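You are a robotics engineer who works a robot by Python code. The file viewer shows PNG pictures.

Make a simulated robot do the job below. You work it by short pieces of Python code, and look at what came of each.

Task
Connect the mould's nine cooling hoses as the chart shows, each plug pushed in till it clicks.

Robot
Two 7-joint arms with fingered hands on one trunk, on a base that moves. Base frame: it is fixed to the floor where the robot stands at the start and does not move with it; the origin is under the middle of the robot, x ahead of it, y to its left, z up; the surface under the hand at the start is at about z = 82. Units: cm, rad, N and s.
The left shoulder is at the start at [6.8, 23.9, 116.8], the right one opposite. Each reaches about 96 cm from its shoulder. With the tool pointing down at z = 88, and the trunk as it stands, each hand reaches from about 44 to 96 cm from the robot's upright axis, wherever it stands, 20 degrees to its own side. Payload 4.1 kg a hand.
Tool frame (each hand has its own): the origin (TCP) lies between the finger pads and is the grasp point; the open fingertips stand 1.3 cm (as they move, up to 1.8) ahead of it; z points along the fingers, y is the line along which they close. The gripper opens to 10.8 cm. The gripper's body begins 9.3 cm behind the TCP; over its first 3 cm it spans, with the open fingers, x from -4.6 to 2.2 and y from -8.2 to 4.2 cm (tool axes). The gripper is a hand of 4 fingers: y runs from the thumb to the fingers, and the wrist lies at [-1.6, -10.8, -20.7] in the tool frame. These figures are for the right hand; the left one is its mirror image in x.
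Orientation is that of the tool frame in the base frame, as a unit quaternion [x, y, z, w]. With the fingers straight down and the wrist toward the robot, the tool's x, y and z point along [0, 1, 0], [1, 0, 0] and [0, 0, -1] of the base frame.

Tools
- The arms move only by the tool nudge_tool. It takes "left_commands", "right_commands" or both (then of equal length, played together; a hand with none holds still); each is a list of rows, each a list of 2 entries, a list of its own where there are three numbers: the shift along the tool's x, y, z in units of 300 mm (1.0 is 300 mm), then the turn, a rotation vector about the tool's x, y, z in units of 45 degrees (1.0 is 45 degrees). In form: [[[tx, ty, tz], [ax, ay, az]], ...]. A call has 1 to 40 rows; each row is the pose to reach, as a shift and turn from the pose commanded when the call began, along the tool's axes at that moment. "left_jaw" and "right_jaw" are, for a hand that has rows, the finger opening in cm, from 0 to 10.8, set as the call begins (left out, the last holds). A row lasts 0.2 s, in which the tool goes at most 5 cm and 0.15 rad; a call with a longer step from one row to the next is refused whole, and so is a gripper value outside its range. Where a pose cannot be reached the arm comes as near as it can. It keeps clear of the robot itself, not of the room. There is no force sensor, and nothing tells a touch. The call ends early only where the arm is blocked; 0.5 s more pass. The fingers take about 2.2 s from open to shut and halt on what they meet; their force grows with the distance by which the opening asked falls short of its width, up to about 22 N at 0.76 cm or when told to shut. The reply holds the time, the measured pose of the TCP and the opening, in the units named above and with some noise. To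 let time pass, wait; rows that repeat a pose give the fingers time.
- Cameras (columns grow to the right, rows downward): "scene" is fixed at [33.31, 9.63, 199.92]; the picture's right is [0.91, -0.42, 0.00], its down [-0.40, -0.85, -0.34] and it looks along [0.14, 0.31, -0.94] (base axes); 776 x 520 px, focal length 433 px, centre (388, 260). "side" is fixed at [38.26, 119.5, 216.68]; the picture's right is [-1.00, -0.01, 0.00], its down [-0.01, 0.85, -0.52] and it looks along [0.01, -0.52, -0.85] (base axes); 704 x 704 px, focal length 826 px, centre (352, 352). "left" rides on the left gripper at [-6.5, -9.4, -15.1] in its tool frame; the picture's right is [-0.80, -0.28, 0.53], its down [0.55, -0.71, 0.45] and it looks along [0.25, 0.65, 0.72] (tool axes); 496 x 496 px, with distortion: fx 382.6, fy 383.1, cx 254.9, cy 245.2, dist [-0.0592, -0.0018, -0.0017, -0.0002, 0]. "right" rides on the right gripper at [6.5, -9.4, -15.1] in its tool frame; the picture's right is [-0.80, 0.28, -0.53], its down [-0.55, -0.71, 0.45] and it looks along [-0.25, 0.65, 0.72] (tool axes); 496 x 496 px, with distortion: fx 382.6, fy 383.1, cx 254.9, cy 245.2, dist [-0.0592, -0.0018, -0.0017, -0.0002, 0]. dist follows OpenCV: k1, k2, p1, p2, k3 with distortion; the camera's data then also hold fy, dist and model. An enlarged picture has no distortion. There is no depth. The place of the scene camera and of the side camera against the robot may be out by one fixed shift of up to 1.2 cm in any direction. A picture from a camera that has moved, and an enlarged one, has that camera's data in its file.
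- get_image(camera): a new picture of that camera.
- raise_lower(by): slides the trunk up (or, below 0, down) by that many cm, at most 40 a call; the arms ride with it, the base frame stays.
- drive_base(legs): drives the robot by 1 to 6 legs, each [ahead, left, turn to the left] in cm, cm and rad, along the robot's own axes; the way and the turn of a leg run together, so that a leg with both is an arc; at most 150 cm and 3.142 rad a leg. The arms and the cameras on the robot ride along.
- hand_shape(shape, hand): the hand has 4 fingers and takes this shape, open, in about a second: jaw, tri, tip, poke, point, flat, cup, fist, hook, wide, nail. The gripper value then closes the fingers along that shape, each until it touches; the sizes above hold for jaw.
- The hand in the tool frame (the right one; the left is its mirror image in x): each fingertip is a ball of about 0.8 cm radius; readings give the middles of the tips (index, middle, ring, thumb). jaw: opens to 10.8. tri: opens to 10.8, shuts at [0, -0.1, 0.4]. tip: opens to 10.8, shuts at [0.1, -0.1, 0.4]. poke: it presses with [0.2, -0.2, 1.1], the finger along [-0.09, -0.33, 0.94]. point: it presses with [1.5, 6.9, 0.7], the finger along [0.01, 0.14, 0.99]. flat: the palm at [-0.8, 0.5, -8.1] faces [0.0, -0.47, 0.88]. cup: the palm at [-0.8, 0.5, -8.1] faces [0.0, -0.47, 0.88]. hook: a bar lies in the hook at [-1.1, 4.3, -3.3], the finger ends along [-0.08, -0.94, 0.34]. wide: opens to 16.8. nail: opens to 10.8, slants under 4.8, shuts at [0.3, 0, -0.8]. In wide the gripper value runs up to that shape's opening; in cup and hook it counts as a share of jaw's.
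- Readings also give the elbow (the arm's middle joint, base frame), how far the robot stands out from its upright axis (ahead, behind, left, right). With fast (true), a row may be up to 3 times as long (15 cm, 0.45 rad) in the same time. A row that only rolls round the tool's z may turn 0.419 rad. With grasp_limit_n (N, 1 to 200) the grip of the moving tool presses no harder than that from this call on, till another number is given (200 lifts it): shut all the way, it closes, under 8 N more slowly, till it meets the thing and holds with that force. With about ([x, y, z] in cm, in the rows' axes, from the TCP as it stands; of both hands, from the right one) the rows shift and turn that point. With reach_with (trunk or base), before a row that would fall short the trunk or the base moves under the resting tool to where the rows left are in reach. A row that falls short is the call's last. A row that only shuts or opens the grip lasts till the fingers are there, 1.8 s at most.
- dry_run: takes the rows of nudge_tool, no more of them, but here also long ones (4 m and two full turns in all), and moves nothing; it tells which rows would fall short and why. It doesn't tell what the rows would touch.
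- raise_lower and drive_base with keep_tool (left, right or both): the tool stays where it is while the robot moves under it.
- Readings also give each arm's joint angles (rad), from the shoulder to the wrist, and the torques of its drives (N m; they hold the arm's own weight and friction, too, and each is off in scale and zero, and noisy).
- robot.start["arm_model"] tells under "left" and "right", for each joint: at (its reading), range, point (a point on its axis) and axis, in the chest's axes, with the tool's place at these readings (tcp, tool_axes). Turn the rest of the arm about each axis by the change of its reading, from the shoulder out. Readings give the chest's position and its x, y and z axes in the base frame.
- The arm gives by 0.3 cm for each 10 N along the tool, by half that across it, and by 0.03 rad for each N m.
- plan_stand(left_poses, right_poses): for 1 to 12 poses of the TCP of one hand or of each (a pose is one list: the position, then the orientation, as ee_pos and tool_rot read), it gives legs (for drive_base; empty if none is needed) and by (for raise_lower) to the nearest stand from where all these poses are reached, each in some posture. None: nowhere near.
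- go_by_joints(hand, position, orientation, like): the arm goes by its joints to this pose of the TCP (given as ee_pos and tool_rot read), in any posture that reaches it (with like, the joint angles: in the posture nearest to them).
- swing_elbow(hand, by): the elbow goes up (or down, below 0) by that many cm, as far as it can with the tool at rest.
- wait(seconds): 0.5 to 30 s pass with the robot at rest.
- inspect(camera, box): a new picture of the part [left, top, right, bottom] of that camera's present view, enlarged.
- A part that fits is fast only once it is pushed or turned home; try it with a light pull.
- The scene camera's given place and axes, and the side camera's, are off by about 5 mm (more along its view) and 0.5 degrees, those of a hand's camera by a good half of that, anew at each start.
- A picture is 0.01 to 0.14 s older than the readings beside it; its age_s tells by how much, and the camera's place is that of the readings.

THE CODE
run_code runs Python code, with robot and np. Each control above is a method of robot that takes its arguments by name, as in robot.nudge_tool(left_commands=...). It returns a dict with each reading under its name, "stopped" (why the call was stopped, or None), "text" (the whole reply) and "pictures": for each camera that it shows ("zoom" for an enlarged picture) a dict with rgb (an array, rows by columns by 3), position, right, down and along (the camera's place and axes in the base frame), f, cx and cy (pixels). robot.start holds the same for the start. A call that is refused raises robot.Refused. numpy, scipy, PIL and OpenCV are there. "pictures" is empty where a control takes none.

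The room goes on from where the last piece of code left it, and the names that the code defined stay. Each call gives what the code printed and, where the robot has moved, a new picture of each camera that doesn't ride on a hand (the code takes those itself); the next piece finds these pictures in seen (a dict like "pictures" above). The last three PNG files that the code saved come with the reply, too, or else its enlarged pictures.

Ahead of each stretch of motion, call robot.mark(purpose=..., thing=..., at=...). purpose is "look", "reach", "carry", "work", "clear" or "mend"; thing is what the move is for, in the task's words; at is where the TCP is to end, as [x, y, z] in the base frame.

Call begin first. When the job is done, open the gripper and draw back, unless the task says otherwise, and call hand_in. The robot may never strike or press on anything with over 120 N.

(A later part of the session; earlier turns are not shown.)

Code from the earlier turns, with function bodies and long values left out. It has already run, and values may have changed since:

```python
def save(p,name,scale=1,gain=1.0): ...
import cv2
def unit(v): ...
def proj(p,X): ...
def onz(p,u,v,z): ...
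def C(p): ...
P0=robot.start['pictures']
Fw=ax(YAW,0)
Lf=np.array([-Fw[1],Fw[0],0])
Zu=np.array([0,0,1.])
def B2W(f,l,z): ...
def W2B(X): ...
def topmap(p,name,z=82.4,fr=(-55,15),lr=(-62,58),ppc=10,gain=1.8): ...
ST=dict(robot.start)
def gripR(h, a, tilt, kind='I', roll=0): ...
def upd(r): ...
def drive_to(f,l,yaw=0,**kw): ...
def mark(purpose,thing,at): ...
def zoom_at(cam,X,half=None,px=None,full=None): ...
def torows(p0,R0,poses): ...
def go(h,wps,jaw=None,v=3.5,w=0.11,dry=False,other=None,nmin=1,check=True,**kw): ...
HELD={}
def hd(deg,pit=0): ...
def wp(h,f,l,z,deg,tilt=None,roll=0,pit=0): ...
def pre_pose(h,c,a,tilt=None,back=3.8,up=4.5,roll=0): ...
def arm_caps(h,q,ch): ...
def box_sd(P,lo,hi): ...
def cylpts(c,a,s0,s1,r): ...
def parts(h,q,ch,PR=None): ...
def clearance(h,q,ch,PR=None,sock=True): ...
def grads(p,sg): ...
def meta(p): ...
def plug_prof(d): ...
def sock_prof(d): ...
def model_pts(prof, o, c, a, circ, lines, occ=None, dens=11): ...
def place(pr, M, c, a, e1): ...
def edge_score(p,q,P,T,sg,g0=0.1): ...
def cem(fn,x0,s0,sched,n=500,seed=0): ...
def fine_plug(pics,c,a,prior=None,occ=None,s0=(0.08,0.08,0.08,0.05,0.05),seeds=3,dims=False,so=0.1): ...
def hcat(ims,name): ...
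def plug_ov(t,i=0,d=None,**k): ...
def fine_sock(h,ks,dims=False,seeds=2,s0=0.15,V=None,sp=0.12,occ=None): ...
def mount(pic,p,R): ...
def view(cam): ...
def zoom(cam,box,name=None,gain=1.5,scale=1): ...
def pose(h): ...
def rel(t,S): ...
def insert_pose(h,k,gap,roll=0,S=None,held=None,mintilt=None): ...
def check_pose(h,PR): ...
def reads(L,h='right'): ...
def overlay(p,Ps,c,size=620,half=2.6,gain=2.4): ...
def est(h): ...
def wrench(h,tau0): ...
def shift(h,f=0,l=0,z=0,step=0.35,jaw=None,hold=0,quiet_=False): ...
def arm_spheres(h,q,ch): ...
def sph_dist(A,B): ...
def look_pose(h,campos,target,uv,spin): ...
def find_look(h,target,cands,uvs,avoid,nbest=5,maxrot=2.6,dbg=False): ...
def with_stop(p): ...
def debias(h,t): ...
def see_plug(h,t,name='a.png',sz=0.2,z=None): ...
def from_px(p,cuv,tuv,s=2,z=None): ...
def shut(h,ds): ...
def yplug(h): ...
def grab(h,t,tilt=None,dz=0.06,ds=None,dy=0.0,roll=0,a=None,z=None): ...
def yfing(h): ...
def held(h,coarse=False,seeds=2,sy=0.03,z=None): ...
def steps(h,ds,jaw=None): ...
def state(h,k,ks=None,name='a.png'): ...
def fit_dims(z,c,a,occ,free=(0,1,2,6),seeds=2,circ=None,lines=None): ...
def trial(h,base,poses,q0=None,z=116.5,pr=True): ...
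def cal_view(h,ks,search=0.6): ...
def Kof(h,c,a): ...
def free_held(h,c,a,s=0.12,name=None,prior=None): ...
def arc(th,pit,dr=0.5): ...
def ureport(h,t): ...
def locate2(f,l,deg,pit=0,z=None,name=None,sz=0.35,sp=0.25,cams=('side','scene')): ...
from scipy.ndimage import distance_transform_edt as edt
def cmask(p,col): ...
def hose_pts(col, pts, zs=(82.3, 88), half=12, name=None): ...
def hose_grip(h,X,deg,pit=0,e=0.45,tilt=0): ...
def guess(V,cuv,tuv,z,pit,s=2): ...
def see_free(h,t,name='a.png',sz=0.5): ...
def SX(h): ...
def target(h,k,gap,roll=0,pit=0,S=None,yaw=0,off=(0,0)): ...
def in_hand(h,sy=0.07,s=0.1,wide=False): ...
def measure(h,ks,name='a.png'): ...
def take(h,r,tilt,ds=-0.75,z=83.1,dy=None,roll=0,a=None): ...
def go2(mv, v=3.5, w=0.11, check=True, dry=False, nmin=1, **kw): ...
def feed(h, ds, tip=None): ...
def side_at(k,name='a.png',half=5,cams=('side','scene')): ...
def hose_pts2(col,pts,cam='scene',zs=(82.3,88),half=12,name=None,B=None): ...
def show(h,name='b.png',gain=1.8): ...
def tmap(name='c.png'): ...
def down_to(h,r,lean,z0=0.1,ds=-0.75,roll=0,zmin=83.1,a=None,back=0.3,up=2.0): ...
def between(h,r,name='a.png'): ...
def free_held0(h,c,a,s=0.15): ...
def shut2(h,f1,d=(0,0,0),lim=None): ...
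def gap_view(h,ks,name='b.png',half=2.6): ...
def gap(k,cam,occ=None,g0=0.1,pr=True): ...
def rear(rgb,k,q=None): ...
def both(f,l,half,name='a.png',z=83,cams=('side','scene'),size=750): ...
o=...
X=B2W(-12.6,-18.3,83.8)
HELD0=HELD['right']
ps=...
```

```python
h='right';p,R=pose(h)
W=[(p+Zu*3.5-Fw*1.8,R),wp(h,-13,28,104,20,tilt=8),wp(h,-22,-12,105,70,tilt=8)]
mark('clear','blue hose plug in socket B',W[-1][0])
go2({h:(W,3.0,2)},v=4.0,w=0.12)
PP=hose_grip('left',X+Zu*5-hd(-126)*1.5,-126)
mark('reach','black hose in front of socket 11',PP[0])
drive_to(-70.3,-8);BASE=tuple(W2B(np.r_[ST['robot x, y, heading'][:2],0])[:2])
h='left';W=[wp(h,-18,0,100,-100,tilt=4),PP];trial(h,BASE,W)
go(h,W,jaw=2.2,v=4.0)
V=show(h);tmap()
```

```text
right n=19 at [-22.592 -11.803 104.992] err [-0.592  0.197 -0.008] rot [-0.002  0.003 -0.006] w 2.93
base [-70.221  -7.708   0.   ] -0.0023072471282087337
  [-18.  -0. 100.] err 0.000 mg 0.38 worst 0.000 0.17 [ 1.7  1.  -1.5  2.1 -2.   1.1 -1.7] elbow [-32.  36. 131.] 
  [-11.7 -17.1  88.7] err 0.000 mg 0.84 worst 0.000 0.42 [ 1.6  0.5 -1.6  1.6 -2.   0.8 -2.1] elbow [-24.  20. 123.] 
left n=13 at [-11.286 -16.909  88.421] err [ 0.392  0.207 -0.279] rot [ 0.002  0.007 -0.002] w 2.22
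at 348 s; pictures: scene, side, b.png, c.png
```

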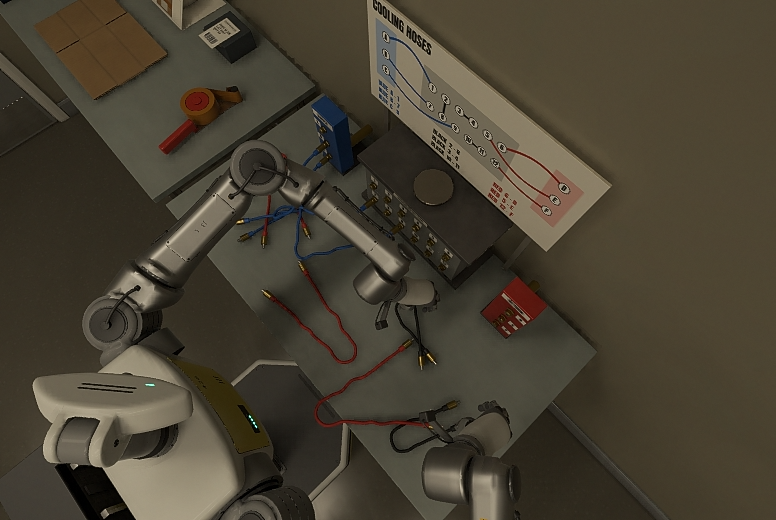

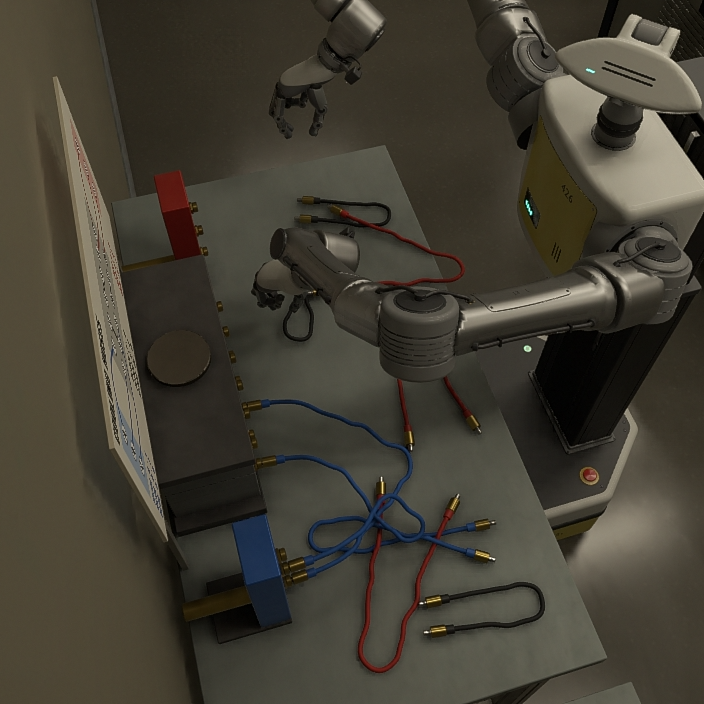

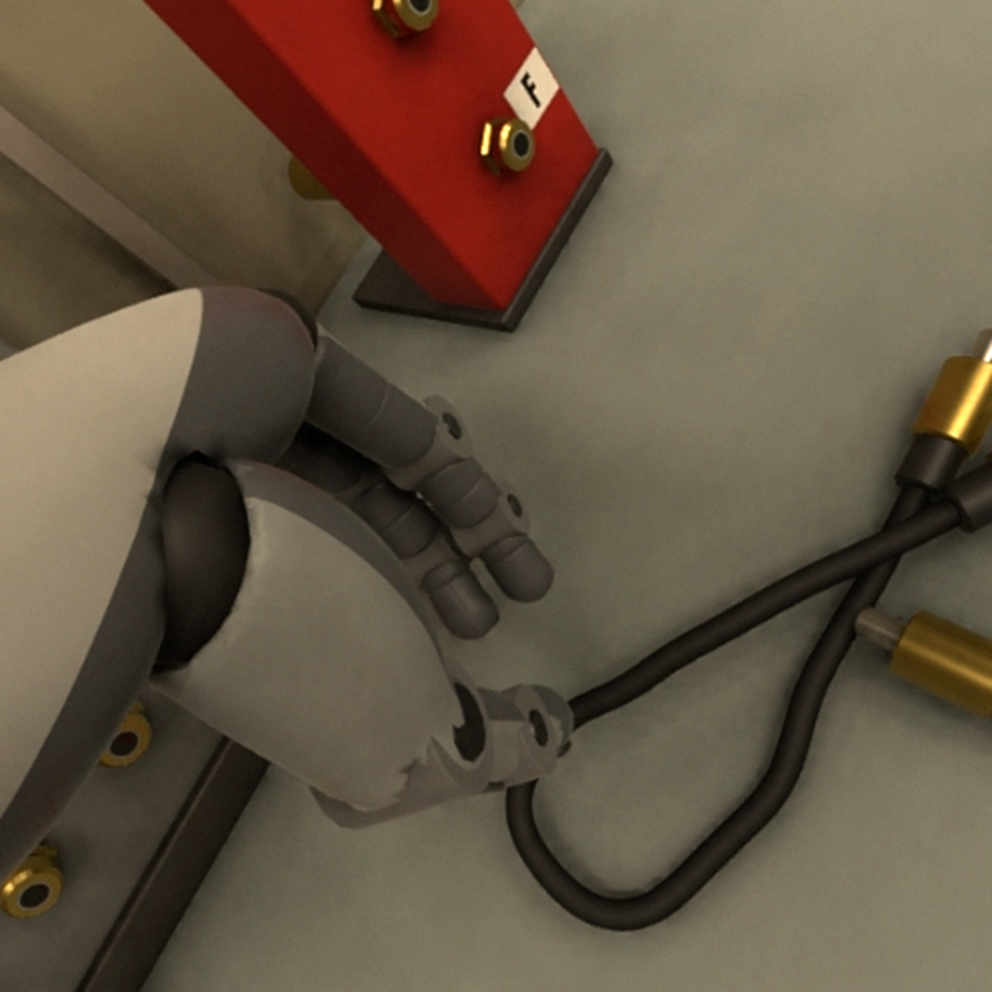

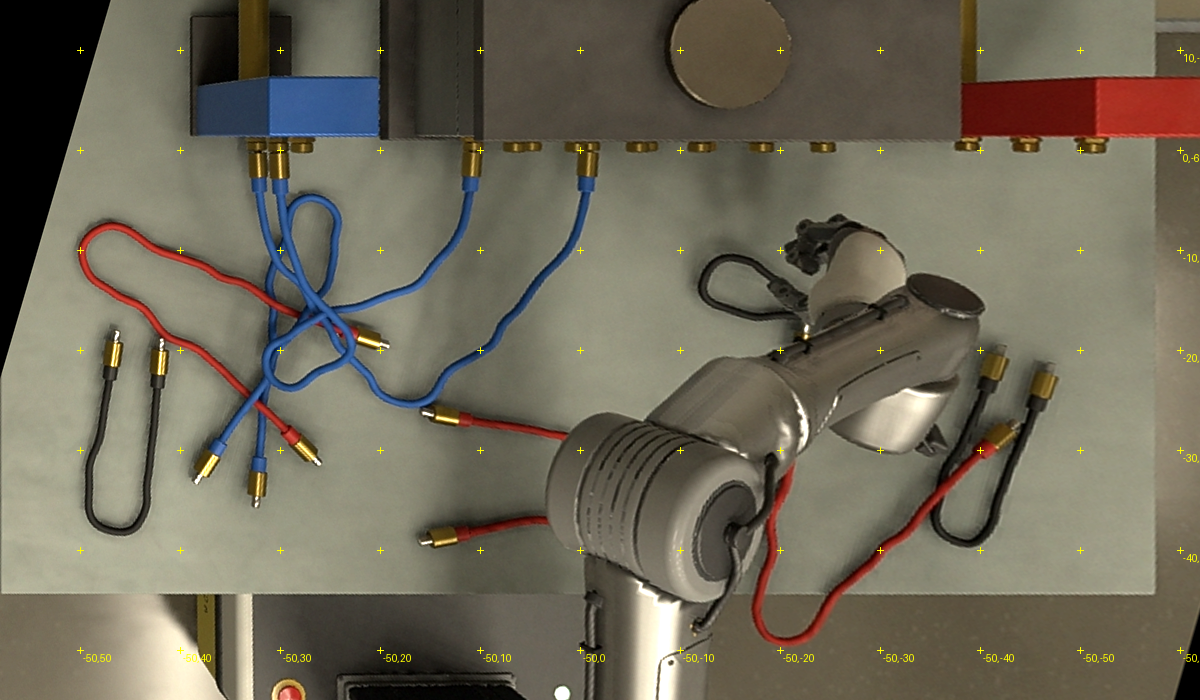

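```python
def ray_hose(col,Xs,B,cam='side',zs=(82.2,88)):
    o_=C(P0[cam])['position'];qb=C(B);db=edt(cmask(B,col));out=[]
    for X in Xs:
        Z=np.arange(*zs,0.02);P=o_+(X-o_)*((Z-o_[2])/(X[2]-o_[2]))[:,None];w=proj(qb,P)
        d=cv2.remap(db.astype(np.float32),(w[None,:,0]-.5).astype(np.float32),(w[None,:,1]-.5).astype(np.float32),cv2.INTER_LINEAR)[0];ins=d>1.0
        seg=np.flatnonzero(np.diff(np.r_[0,ins,0])).reshape(-1,2);c=[P[(a+b)//2] for a,b in seg];print(' ',[W2B(x).round(2).tolist() for x in c]);out.append(c)
    return out
o2=ray_hose('black',[o[2][1],o[3][1],o[4][1]],V)
```

```text
[[-13.6, -19.79, 83.86], [-13.4, -18.57, 85.62]]
  [[-12.36, -17.74, 84.14], [-12.05, -15.78, 87.02]]
  [[-11.11, -16.7, 82.96], [-10.93, -15.46, 84.82], [-10.74, -14.16, 86.78]]
at 348 s; pictures: none, as the robot has not moved
```

```python
X=B2W(-12.6,-18.15,84.05);g,R=hose_grip(h,X,-124,-4,e=0.4)
mark('reach','black hose in front of socket 11',g)
go(h,[(g+Zu*2.0-hd(-124)*0.3,R),(g,R)],v=2.2,check=False)
upd(robot.nudge_tool(left_commands=[[[0,0,0],[0,0,0]]]*2,left_jaw=0));print(ST['left_gripper_width'],ST['left_fingertips'])
ft=np.array(ST['left_fingertips'])
z=zoom_at(h,pose(h)[0],half=4);save(z,'a.png',gain=2)
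if ft[1,1]-ft[3,1]>1.3:
    W=[hose_grip(h,B2W(-14,-16,91),-118,0),hose_grip(h,B2W(-20,-8,96),-65,5),hose_grip(h,B2W(-24.5,-2,94),-8,5)]
    trial(h,BASE,W);mark('carry','black hose toward socket 8',W[-1][0])
    go(h,W,v=3.0,w=0.11);V=show(h);tmap()
```

```text
left n=5 at [-12.64  -18.2    84.046] err [-0.083 -0.025  0.045] rot [-0.006 -0.006 -0.001] w 2.22
0.0 [[-1.04, 0.48, 0.52], [0.86, 0.58, 0.5], [2.7, -0.87, -5.99], [-0.01, -1.61, 0.45]]
  [-14.  -16.   90.9] err 0.000 mg 0.77 worst 0.000 0.70 [ 1.7  0.6 -1.7  1.7 -2.1  0.9 -1.8] elbow [-24.  20. 127.] 
  [-20.   -8.   95.9] err 0.000 mg 0.53 worst 0.000 0.53 [ 1.9  0.6 -1.7  2.  -1.9  1.4 -0.8] elbow [-26.  18. 134.] 
  [-24.5  -2.   93.9] err 0.000 mg 0.51 worst 0.000 0.51 [ 2.   0.5 -2.   1.9 -1.4  1.5 -0.1] elbow [-27.  13. 136.] 
left n=22 at [-24.696  -2.322  93.964] err [-0.212 -0.37   0.063] rot [ 0.006 -0.    -0.002] w 0.0
at 357 s; pictures: scene, side, a.png, b.png, c.png
```

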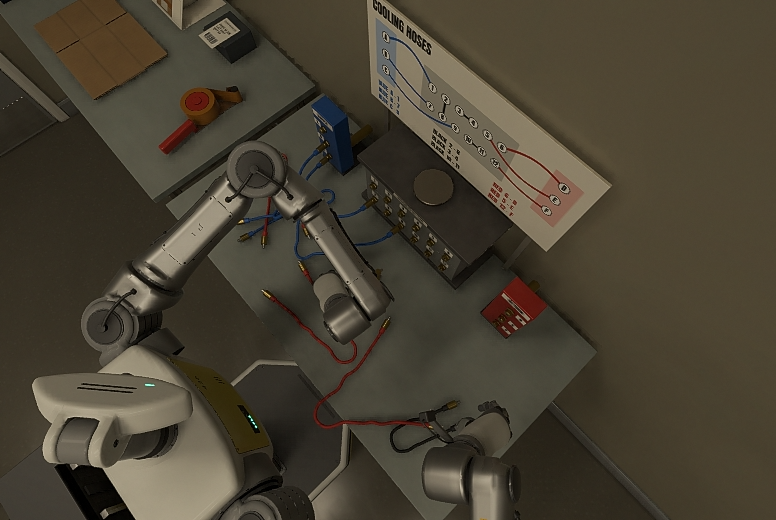

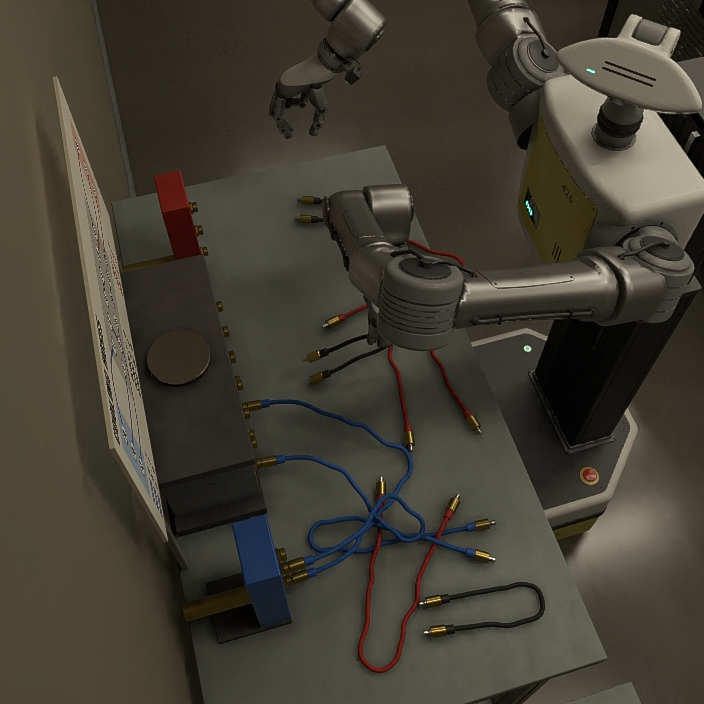

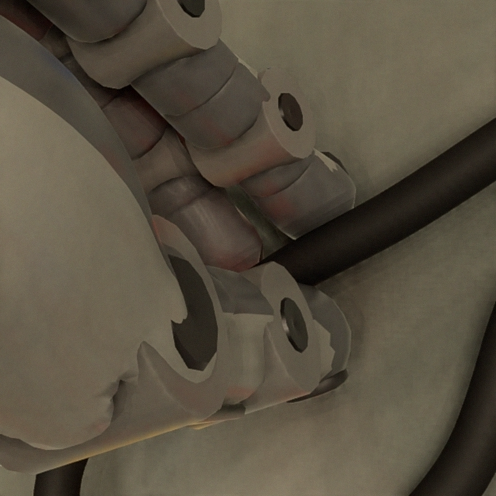

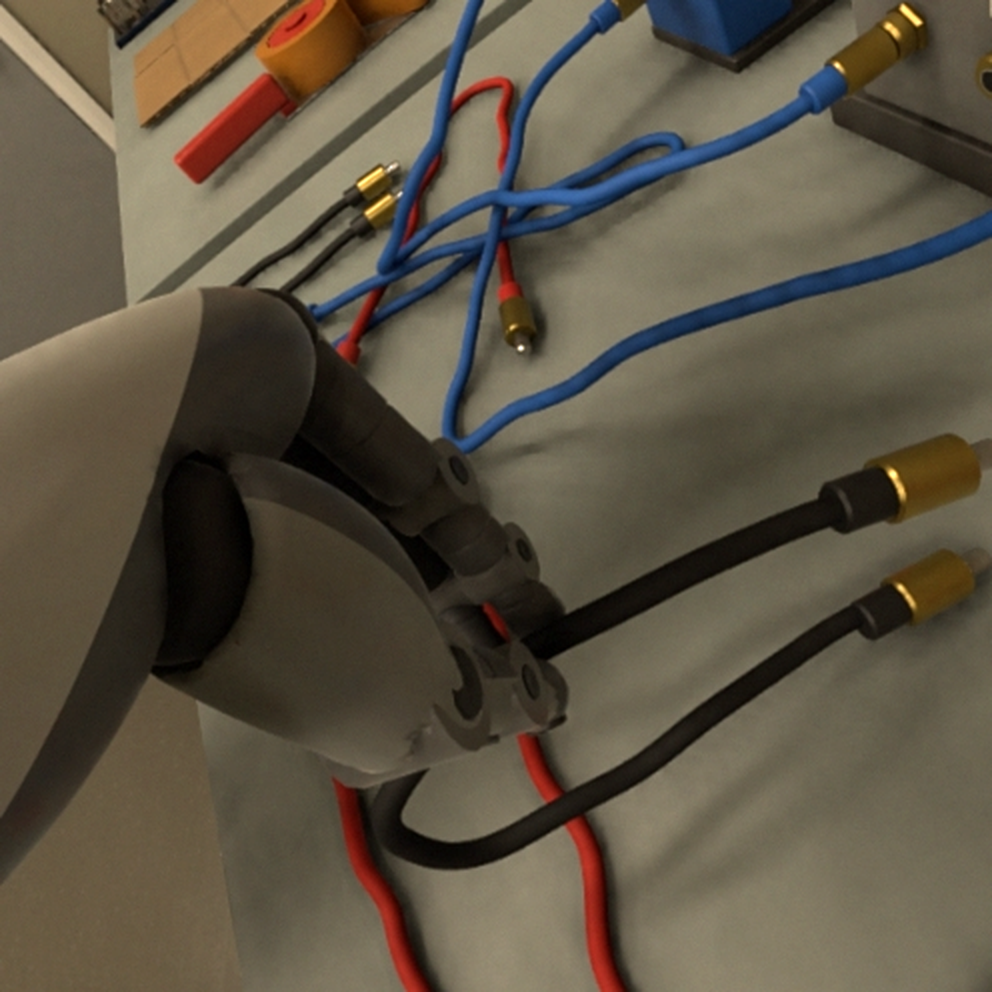

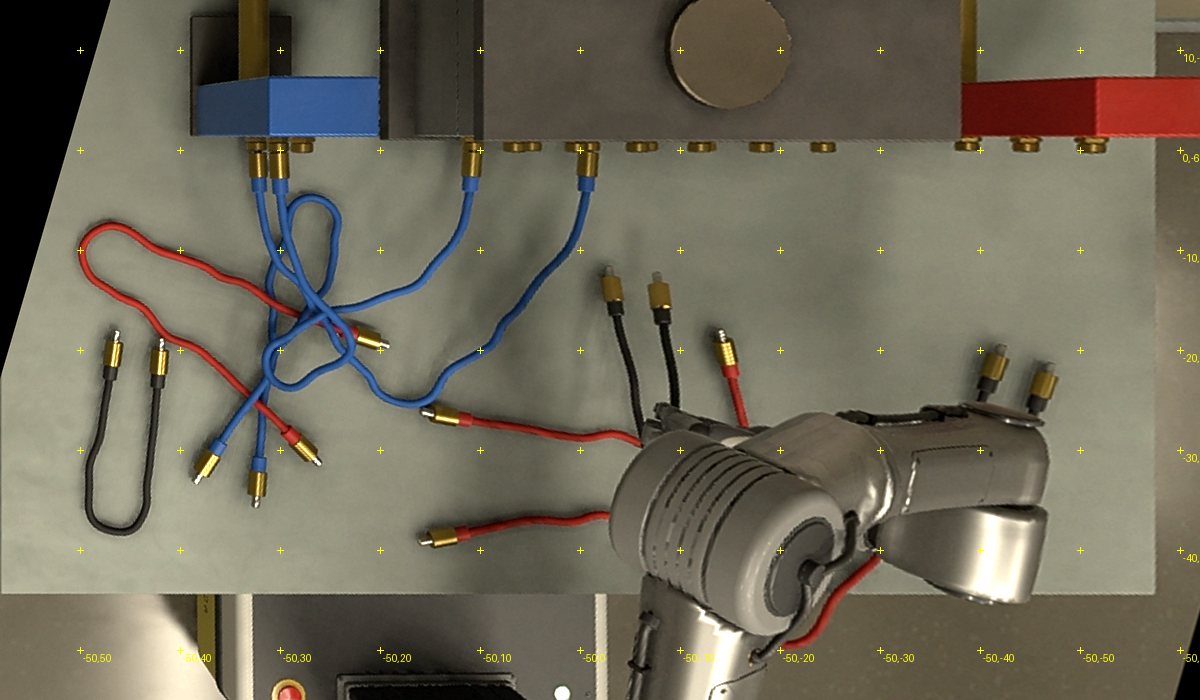

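```python
zs_=zoom_at('side',B2W(-13.5,-5.5,82.4),half=7);qs=C(zs_);qv=C(V)
for nm,uv in(('held',(920,478)),('other',(928,585))):
    for fl in((-13.5,-3.3),(-14,-7.9)):
        o_=qs['position'];d1=unit(B2W(*fl,82.4)-o_);d2=unit(onz(qv,uv[0]/2,uv[1]/2,82)-qv['position'])
        A_=np.array([d1,-d2]).T;s_=np.linalg.lstsq(A_,qv['position']-o_,rcond=None)[0];print(nm,fl,W2B(o_+d1*s_[0]),np.linalg.norm(o_+d1*s_[0]-qv['position']-d2*s_[1]).round(2))
save(zs_,'a.png',gain=2)
```

```text
held (-13.5, -3.3) [-13.051  -1.09   86.325] 0.84
held (-14, -7.9) [-13.098  -3.34   90.033] 0.5
other (-13.5, -3.3) [-13.452  -3.064  82.818] 0.16
other (-14, -7.9) [-13.432  -5.03   87.204] 1.38
at 357 s; pictures: a.png
```

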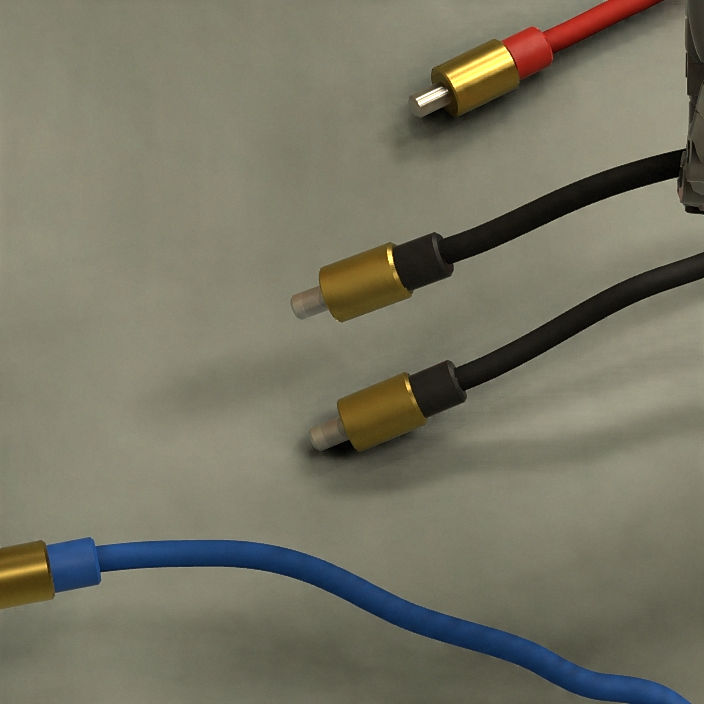

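```python
W=[hose_grip(h,B2W(-24.8,1.2,90),-8,3),hose_grip(h,B2W(-25.2,3.0,86),-8,-3),hose_grip(h,B2W(-25.2,3.0,84.6),-8,-5)]
mark('carry','black hose toward socket 8',W[-1][0])
go(h,W,v=2.2,check=False)
p,R=pose(h);PP=pre_pose(h,B2W(-13.4,1.8,82.95),hd(-3),tilt=np.radians(5),back=2.8,up=4.4)
mark('reach','black hose plug',PP[0])
go2({h:([(p+Zu*3.0,R),PP],2.8,2)},v=3.0)
V=show(h);tmap()
```

```text
left n=8 at [-25.263   3.     84.601] err [-0.061 -0.051  0.101] rot [ 0.003 -0.004  0.005] w 0.0
left n=9 at [-16.198   2.031  87.799] err [ 0.031  0.083 -0.01 ] rot [-0.003  0.003  0.002] w 3.01
at 362 s; pictures: scene, side, b.png, c.png
```

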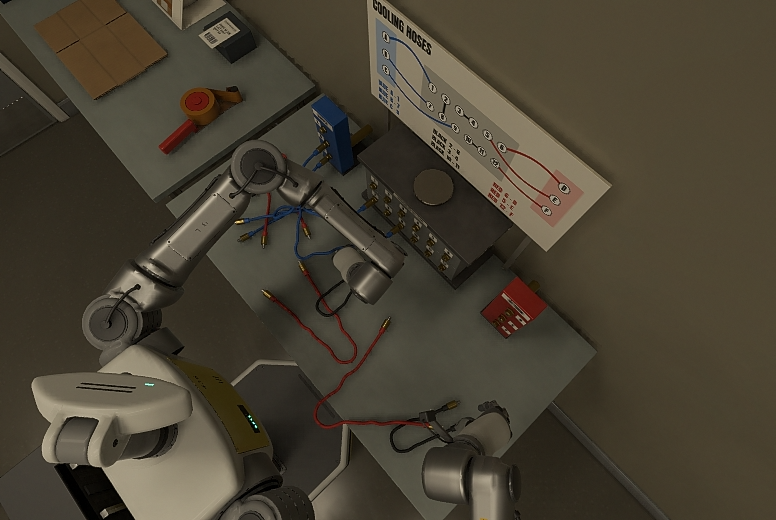

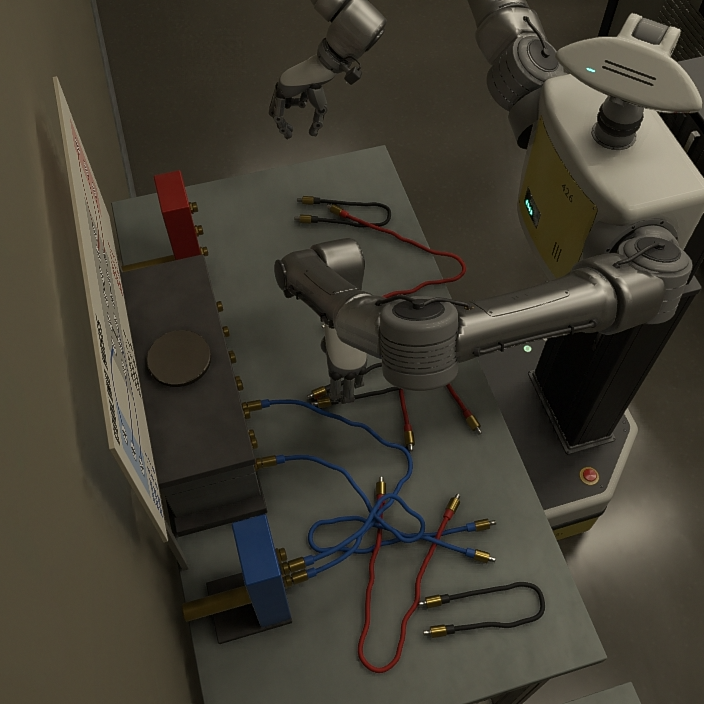

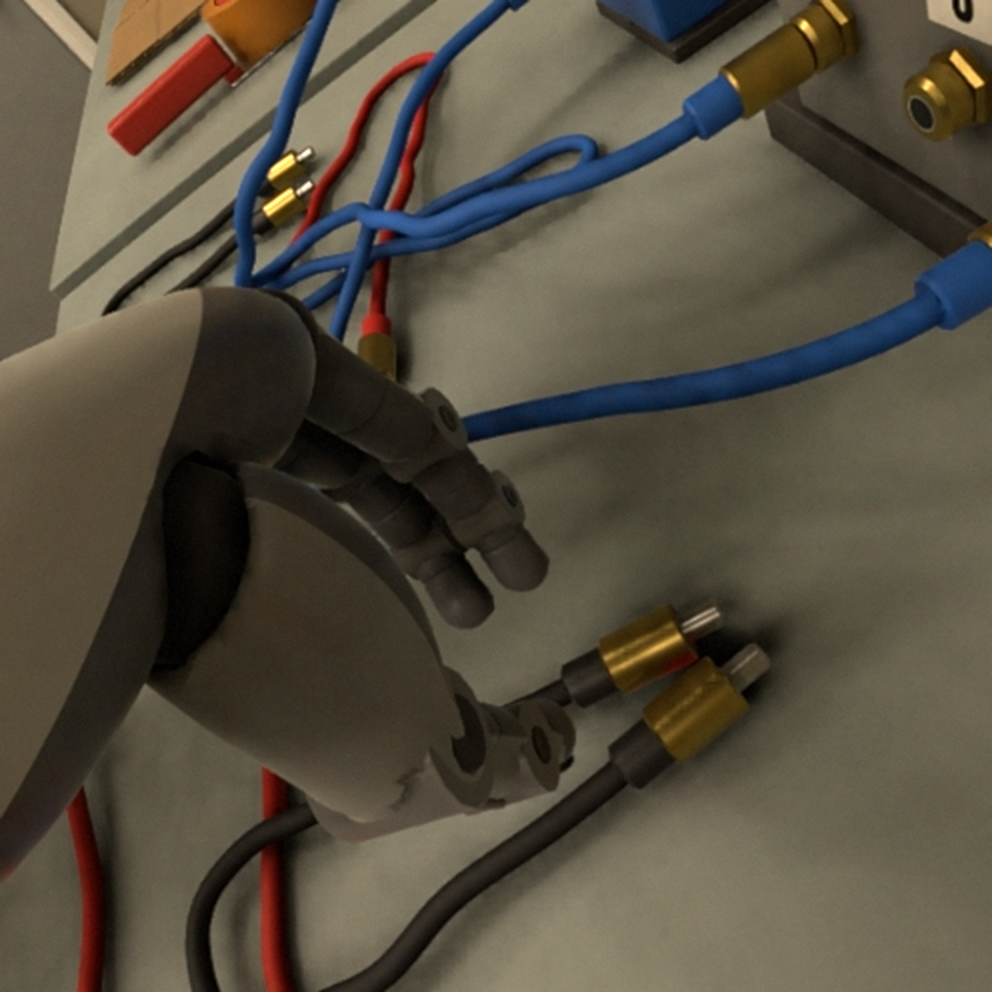

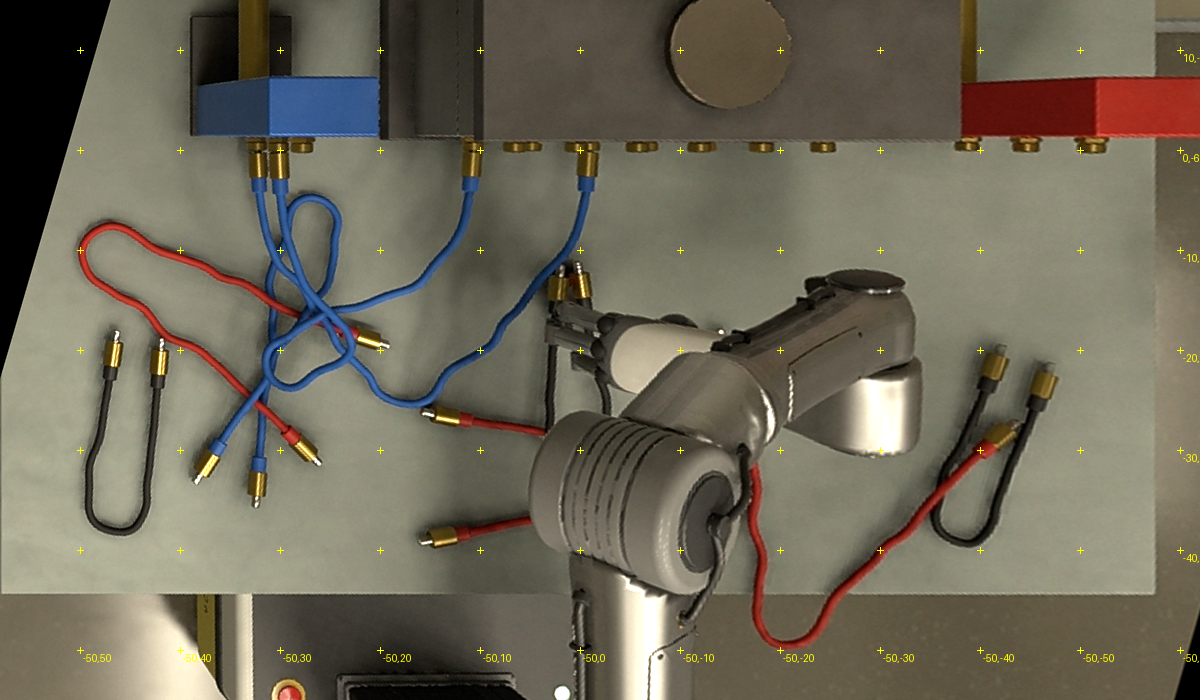

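```python
gb=guess(V,(648,650),(718,617),82.95,0);ga=guess(V,(697,710),(760,655),83.05,-8)
rb=see_free(h,gb,name='a.png',sz=0.15);ra=see_free(h,ga,name='b.png',sz=0.15)
for uv in((600,790),(540,838),(480,875),(430,920)): print(W2B(onz(C(V),uv[0]/2,uv[1]/2,83.4)))
print(W2B(onz(C(V),540/2,695/2,82.8)))
```

```text
seen q 0.79:  in tool: c [-2.008  0.612  5.129] tilt 2.7 yaw -2.2 | bench [-13.74    2.509  82.855] hd -5.1 pitch 2.1
  seen q 0.82:  in tool: c [-2.502 -1.686  5.056] tilt 3.3 yaw 12.2 | bench [-13.369   0.19   82.975] hd 9.3 pitch 1.4
[-16.608  -0.605  83.4  ]
[-18.678  -0.954  83.4  ]
[-20.691  -1.058  83.4  ]
[-22.531  -1.498  83.4  ]
[-17.346   3.025  82.8  ]
at 362 s; pictures: a.png, b.png
```

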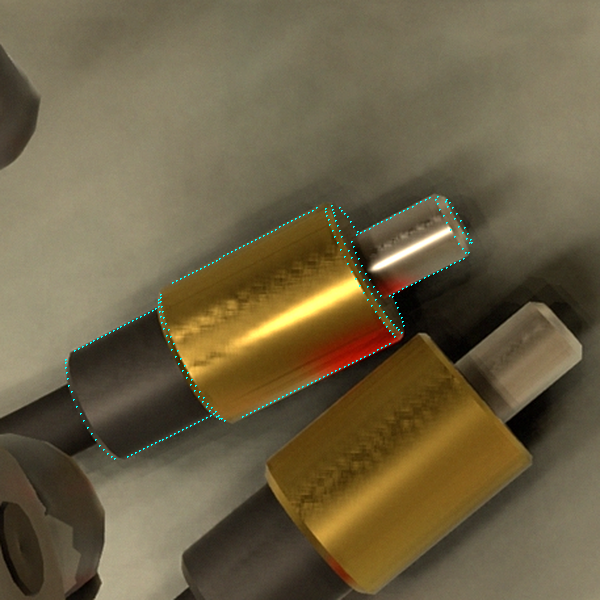

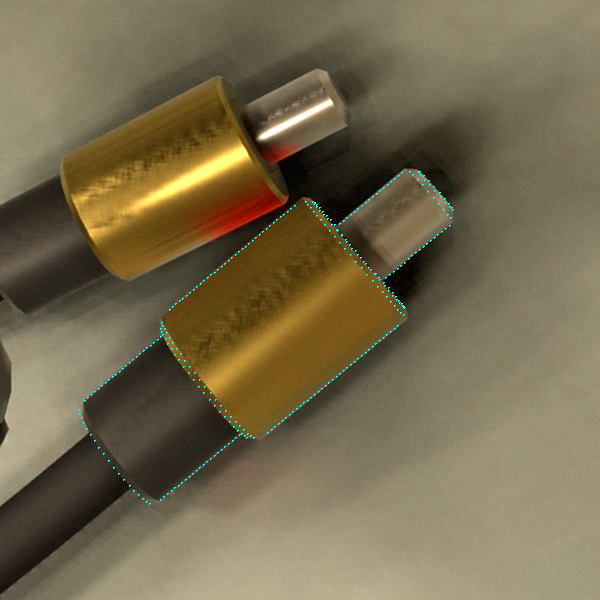

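```python
a=hd(-5);R=gripR(h,a,np.radians(6),roll=np.radians(1.5));print(ST[h+'_fingertips'])
g=B2W(-13.74,2.5,83.08)-a*0.8+R[:,1]*0.0
W=[(B2W(-17.3,3.4,85.3),R),(B2W(-17.2,3.35,83.55),R),(B2W(-16.0,2.7,83.4),R),(g+Zu*0.25-Lf*0.1,R),(g,R)]
mark('reach','black hose plug',g);tau0=np.array(ST[h+'_joint torques'])
go(h,W,v=1.5,check=False);print(wrench(h,tau0).round(1))
f1=between(h,rb);V=show(h)
```

```text
[[-0.95, 2.17, 0.37], [1.03, 2.27, 0.37], [2.76, -0.84, -6.03], [0.02, -2.35, 0.29]]
left n=8 at [-14.493   2.65   83.129] err [0.044 0.08  0.049] rot [ 0.005  0.001 -0.003] w 2.62
[ 1.5 -1.2 -4.6]
  free q 0.84 w 2.62  in tool: c [-1.632  0.126  0.292] tilt 3.7 yaw 2.1 | bench [-12.834   2.629  83.013] hd -3.2 pitch 2.3
  axis at the thumb (y,z) [0.067 0.186] s -1.64 tips below the axis (index, middle, thumb) [ 0.102  0.078 -0.044] tips y [ 1.89  1.65 -1.35]
at 364 s; pictures: scene, side, a.png, b.png
```

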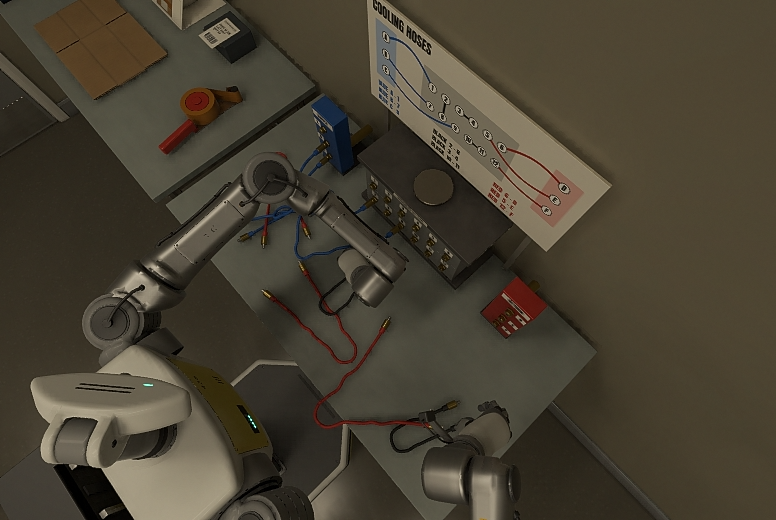

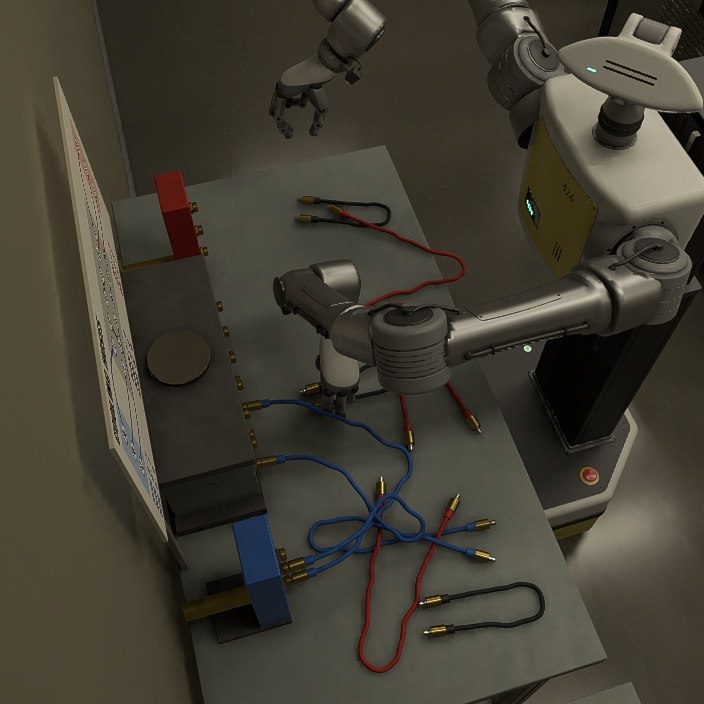

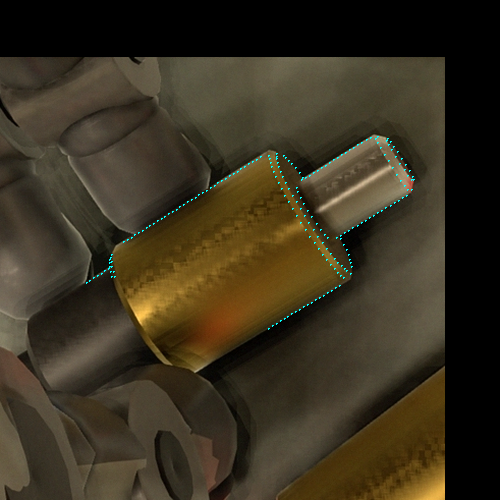

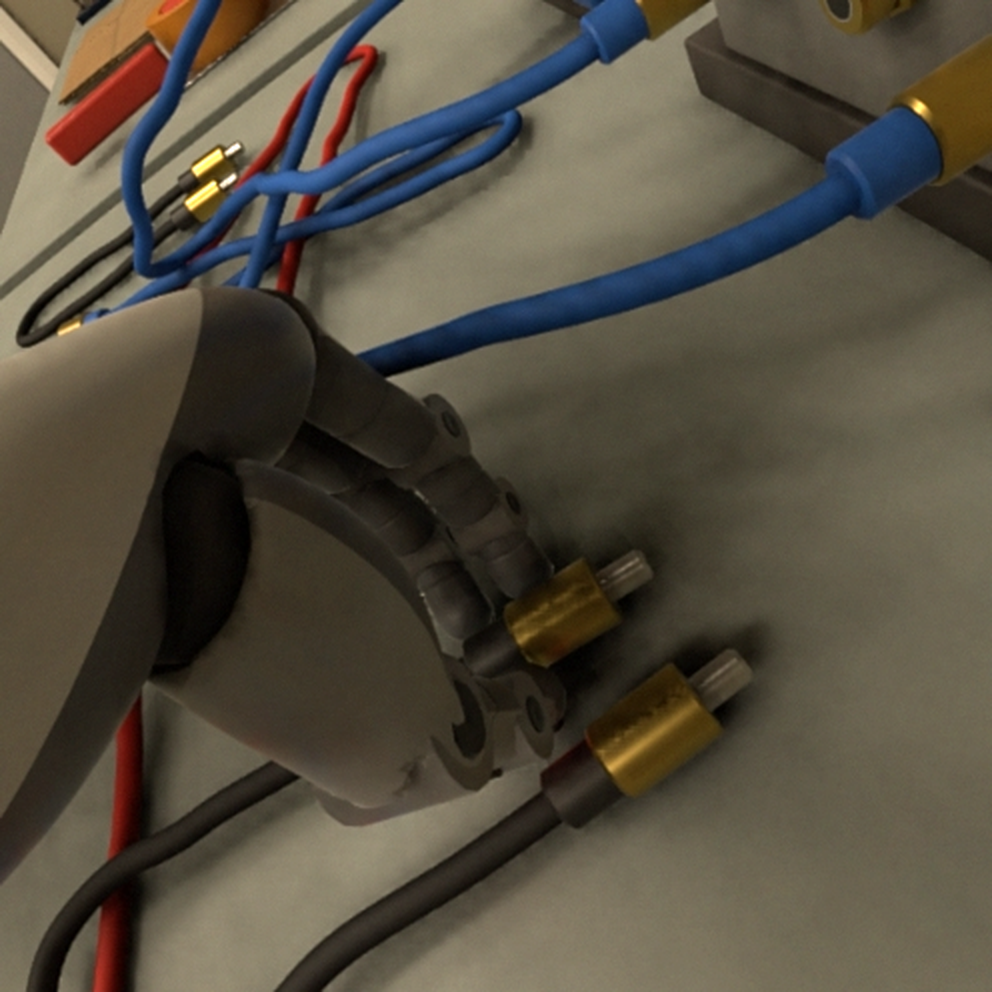

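```python
steps(h,[(0.1,0,0.45),(0.8,0,0.45),(0.85,0,0.1)])
f1=between(h,f1)
ct,at=f1['H']
if 0.55<abs(ct[0])<1.15: t=shut2(h,f1)
```

```text
steps to [0.85 0.   0.1 ] went [ 0.791 -0.126  0.258] force change [ 0.3  2.7 -3.8] w 2.89
  free q 0.80 w 2.89  in tool: c [-0.762  0.212  0.595] tilt 3.6 yaw 2.1 | bench [-12.943   2.552  82.943] hd -3.1 pitch 2.4
  axis at the thumb (y,z) [0.183 0.546] s -0.76 tips below the axis (index, middle, thumb) [-0.221  0.002 -0.139] tips y [ 2.16  2.44 -2.81]
  shut: force [-1.1  1.   1.7] [[-0.86, 1.19, 0.39], [0.87, 1.12, 0.4], [2.75, -0.83, -6.06], [0.12, -1.76, 0.33]]
  t 366.4 held q 0.81 K -0.03 w 1.12  in tool: c [-0.741 -0.368  0.524] tilt 4.2 yaw -0.6 | bench [-12.904   2.05   82.865] hd -5.8 pitch 1.9
  tips below the axis [-0.142 -0.006 -0.131]
at 366 s; pictures: scene, side, a.png
```

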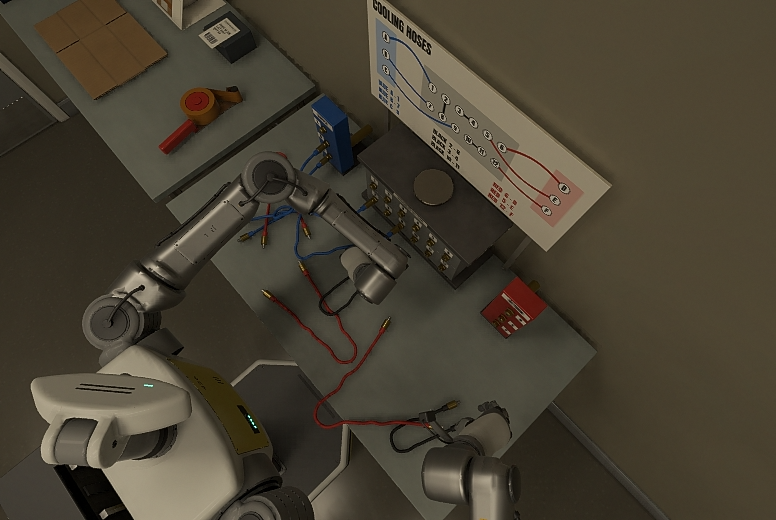

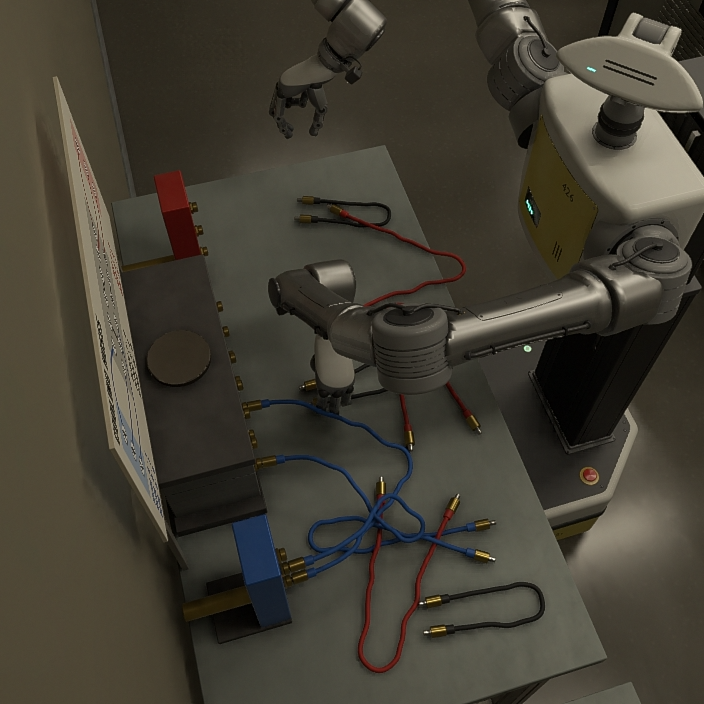

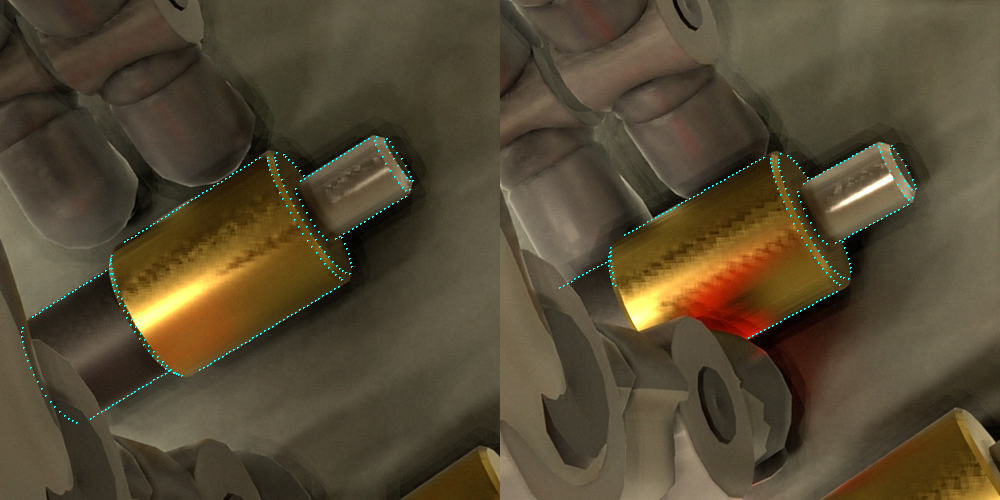

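```python
def depth(h,t):
    ct,at=t['H'];ft=np.array(ST[h+'_fingertips'])[[0,1,3]];d=np.array([p[2]-(ct+at*(p[0]-ct[0])/at[0])[2] for p in ft]);print('  tips below the axis',d,ft.tolist());return d
p,R=pose(h);tau0=np.array(ST[h+'_joint torques'])
upd(robot.nudge_tool(left_commands=torows(p,R,[(p-Zu*0.15,R),(p-Zu*0.33,R)]),grasp_limit_n=3))
print(wrench(h,tau0).round(1),W2B(pose(h)[0]));t=in_hand(h);depth(h,t)
upd(robot.nudge_tool(left_commands=[[[0,0,0],[0,0,0]]],grasp_limit_n=13))
print(wrench(h,tau0).round(1),W2B(pose(h)[0]));t=in_hand(h);depth(h,t);hcat([t['ov']],'a.png')
```

```text
[-0.2  0.2 -6.5] [-13.645   2.453  83.248]
  t 367.3 held q 0.83 K -0.01 w 1.31  in tool: c [-0.752 -0.244  0.434] tilt 5.8 yaw 0.2 | bench [-12.876   2.147  82.891] hd -5.0 pitch 0.3
  tips below the axis [ 0.016  0.029 -0.058] [[-0.85, 1.34, 0.46], [0.94, 1.18, 0.29], [-0.01, -1.71, 0.3]]
[-0.3  0.5 -6.4] [-13.697   2.475  83.322]
  t 368.0 held q 0.81 K -0.01 w 1.07  in tool: c [-0.745 -0.259  0.465] tilt 6.1 yaw -0.6 | bench [-12.932   2.155  82.933] hd -5.7 pitch 0.1
  tips below the axis [ 0.059  0.121 -0.08 ] [[-0.89, 1.2, 0.54], [1.0, 1.14, 0.4], [-0.04, -1.55, 0.31]]
at 368 s; pictures: scene, side, a.png
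```

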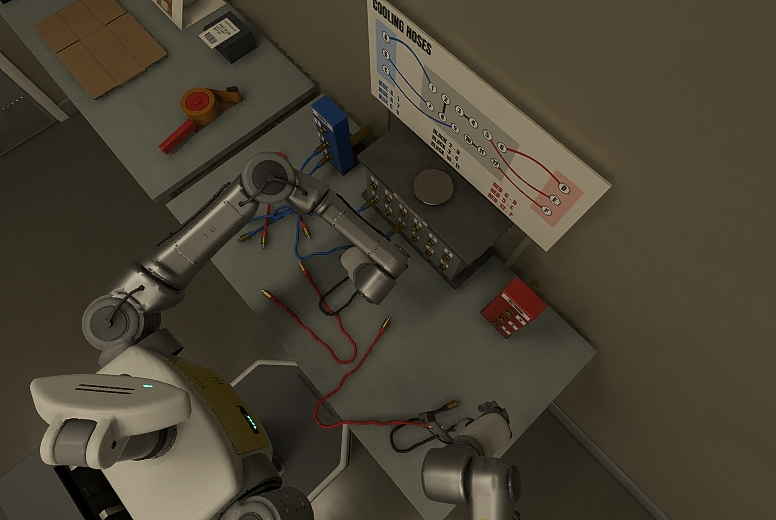

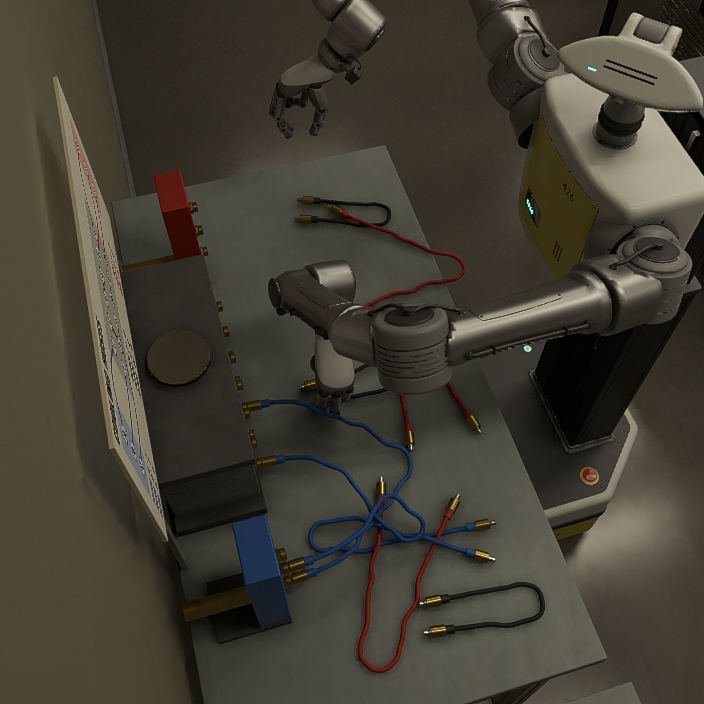

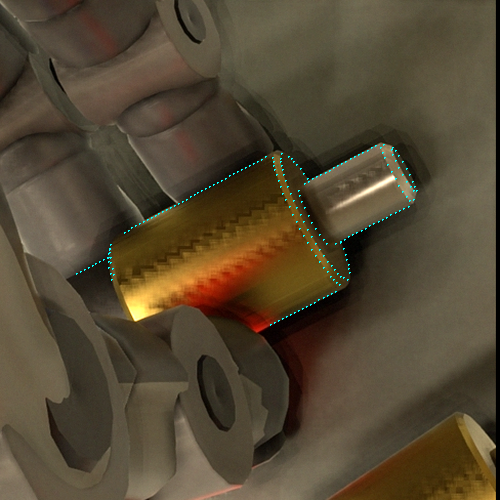

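```python
p,R=pose(h);P=target(h,'8',1.4,10,7,off=(0,0.2))
W=[wp(h,-13.5,2.3,88,-4,tilt=6,pit=8),wp(h,-10,5.5,92.2,2,tilt=6,pit=12,roll=-5),wp(h,-6,8.25,91,0,tilt=6,pit=9,roll=-9),P]
trial(h,BASE,W)
mark('carry','black hose plug to socket 8',P[0])
go(h,W,v=3.5,w=0.12)
m=measure(h,['8','2']);d=depth(h,m['t'])
```

```text
[-13.5   2.3  88. ] err 0.000 mg 0.52 worst 0.000 0.43 [ 1.8  0.5 -2.   1.7 -1.6  1.5 -0.1] elbow [-24.  17. 129.] 
  [-10.    5.5  92.2] err 0.000 mg 0.53 worst 0.000 0.52 [ 1.9  0.6 -1.9  1.7 -1.6  1.5 -0.1] elbow [-26.  22. 131.] 
  [-6.   8.2 91. ] err 0.000 mg 0.58 worst 0.000 0.54 [ 1.8  0.7 -1.9  1.5 -1.7  1.4 -0.3] elbow [-26.  26. 129.] 
  [-4.6  8.6 89.1] err 0.000 mg 0.59 worst 0.000 0.58 [ 1.7  0.7 -1.8  1.5 -1.7  1.4 -0.4] elbow [-26.  26. 127.] cam:plate 2.4 hand:s7 3.2
left n=8 at [-4.591  8.527 88.654] err [ 0.019 -0.044 -0.453] rot [0.004 0.001 0.002] w 1.05
  sock ['8', '2'] d(f,l,z) [ 0.122 -0.061 -0.007]  q 0.81
  t 370.1 held q 0.73 K 0.01 w 1.05  in tool: c [-0.726 -0.241  0.542] tilt 6.4 yaw -0.8 | bench [-3.763  8.22  88.337] hd -0.2 pitch 6.7
  pin tip from the mouth: f -1.50 l 0.02 z -0.34 | yaw -0.2 pitch 6.7
  tips below the axis [-0.217  0.053 -0.155] [[-0.86, 1.21, 0.34], [1.0, 1.14, 0.4], [-0.04, -1.55, 0.31]]
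at 370 s; pictures: scene, side, a.png
```

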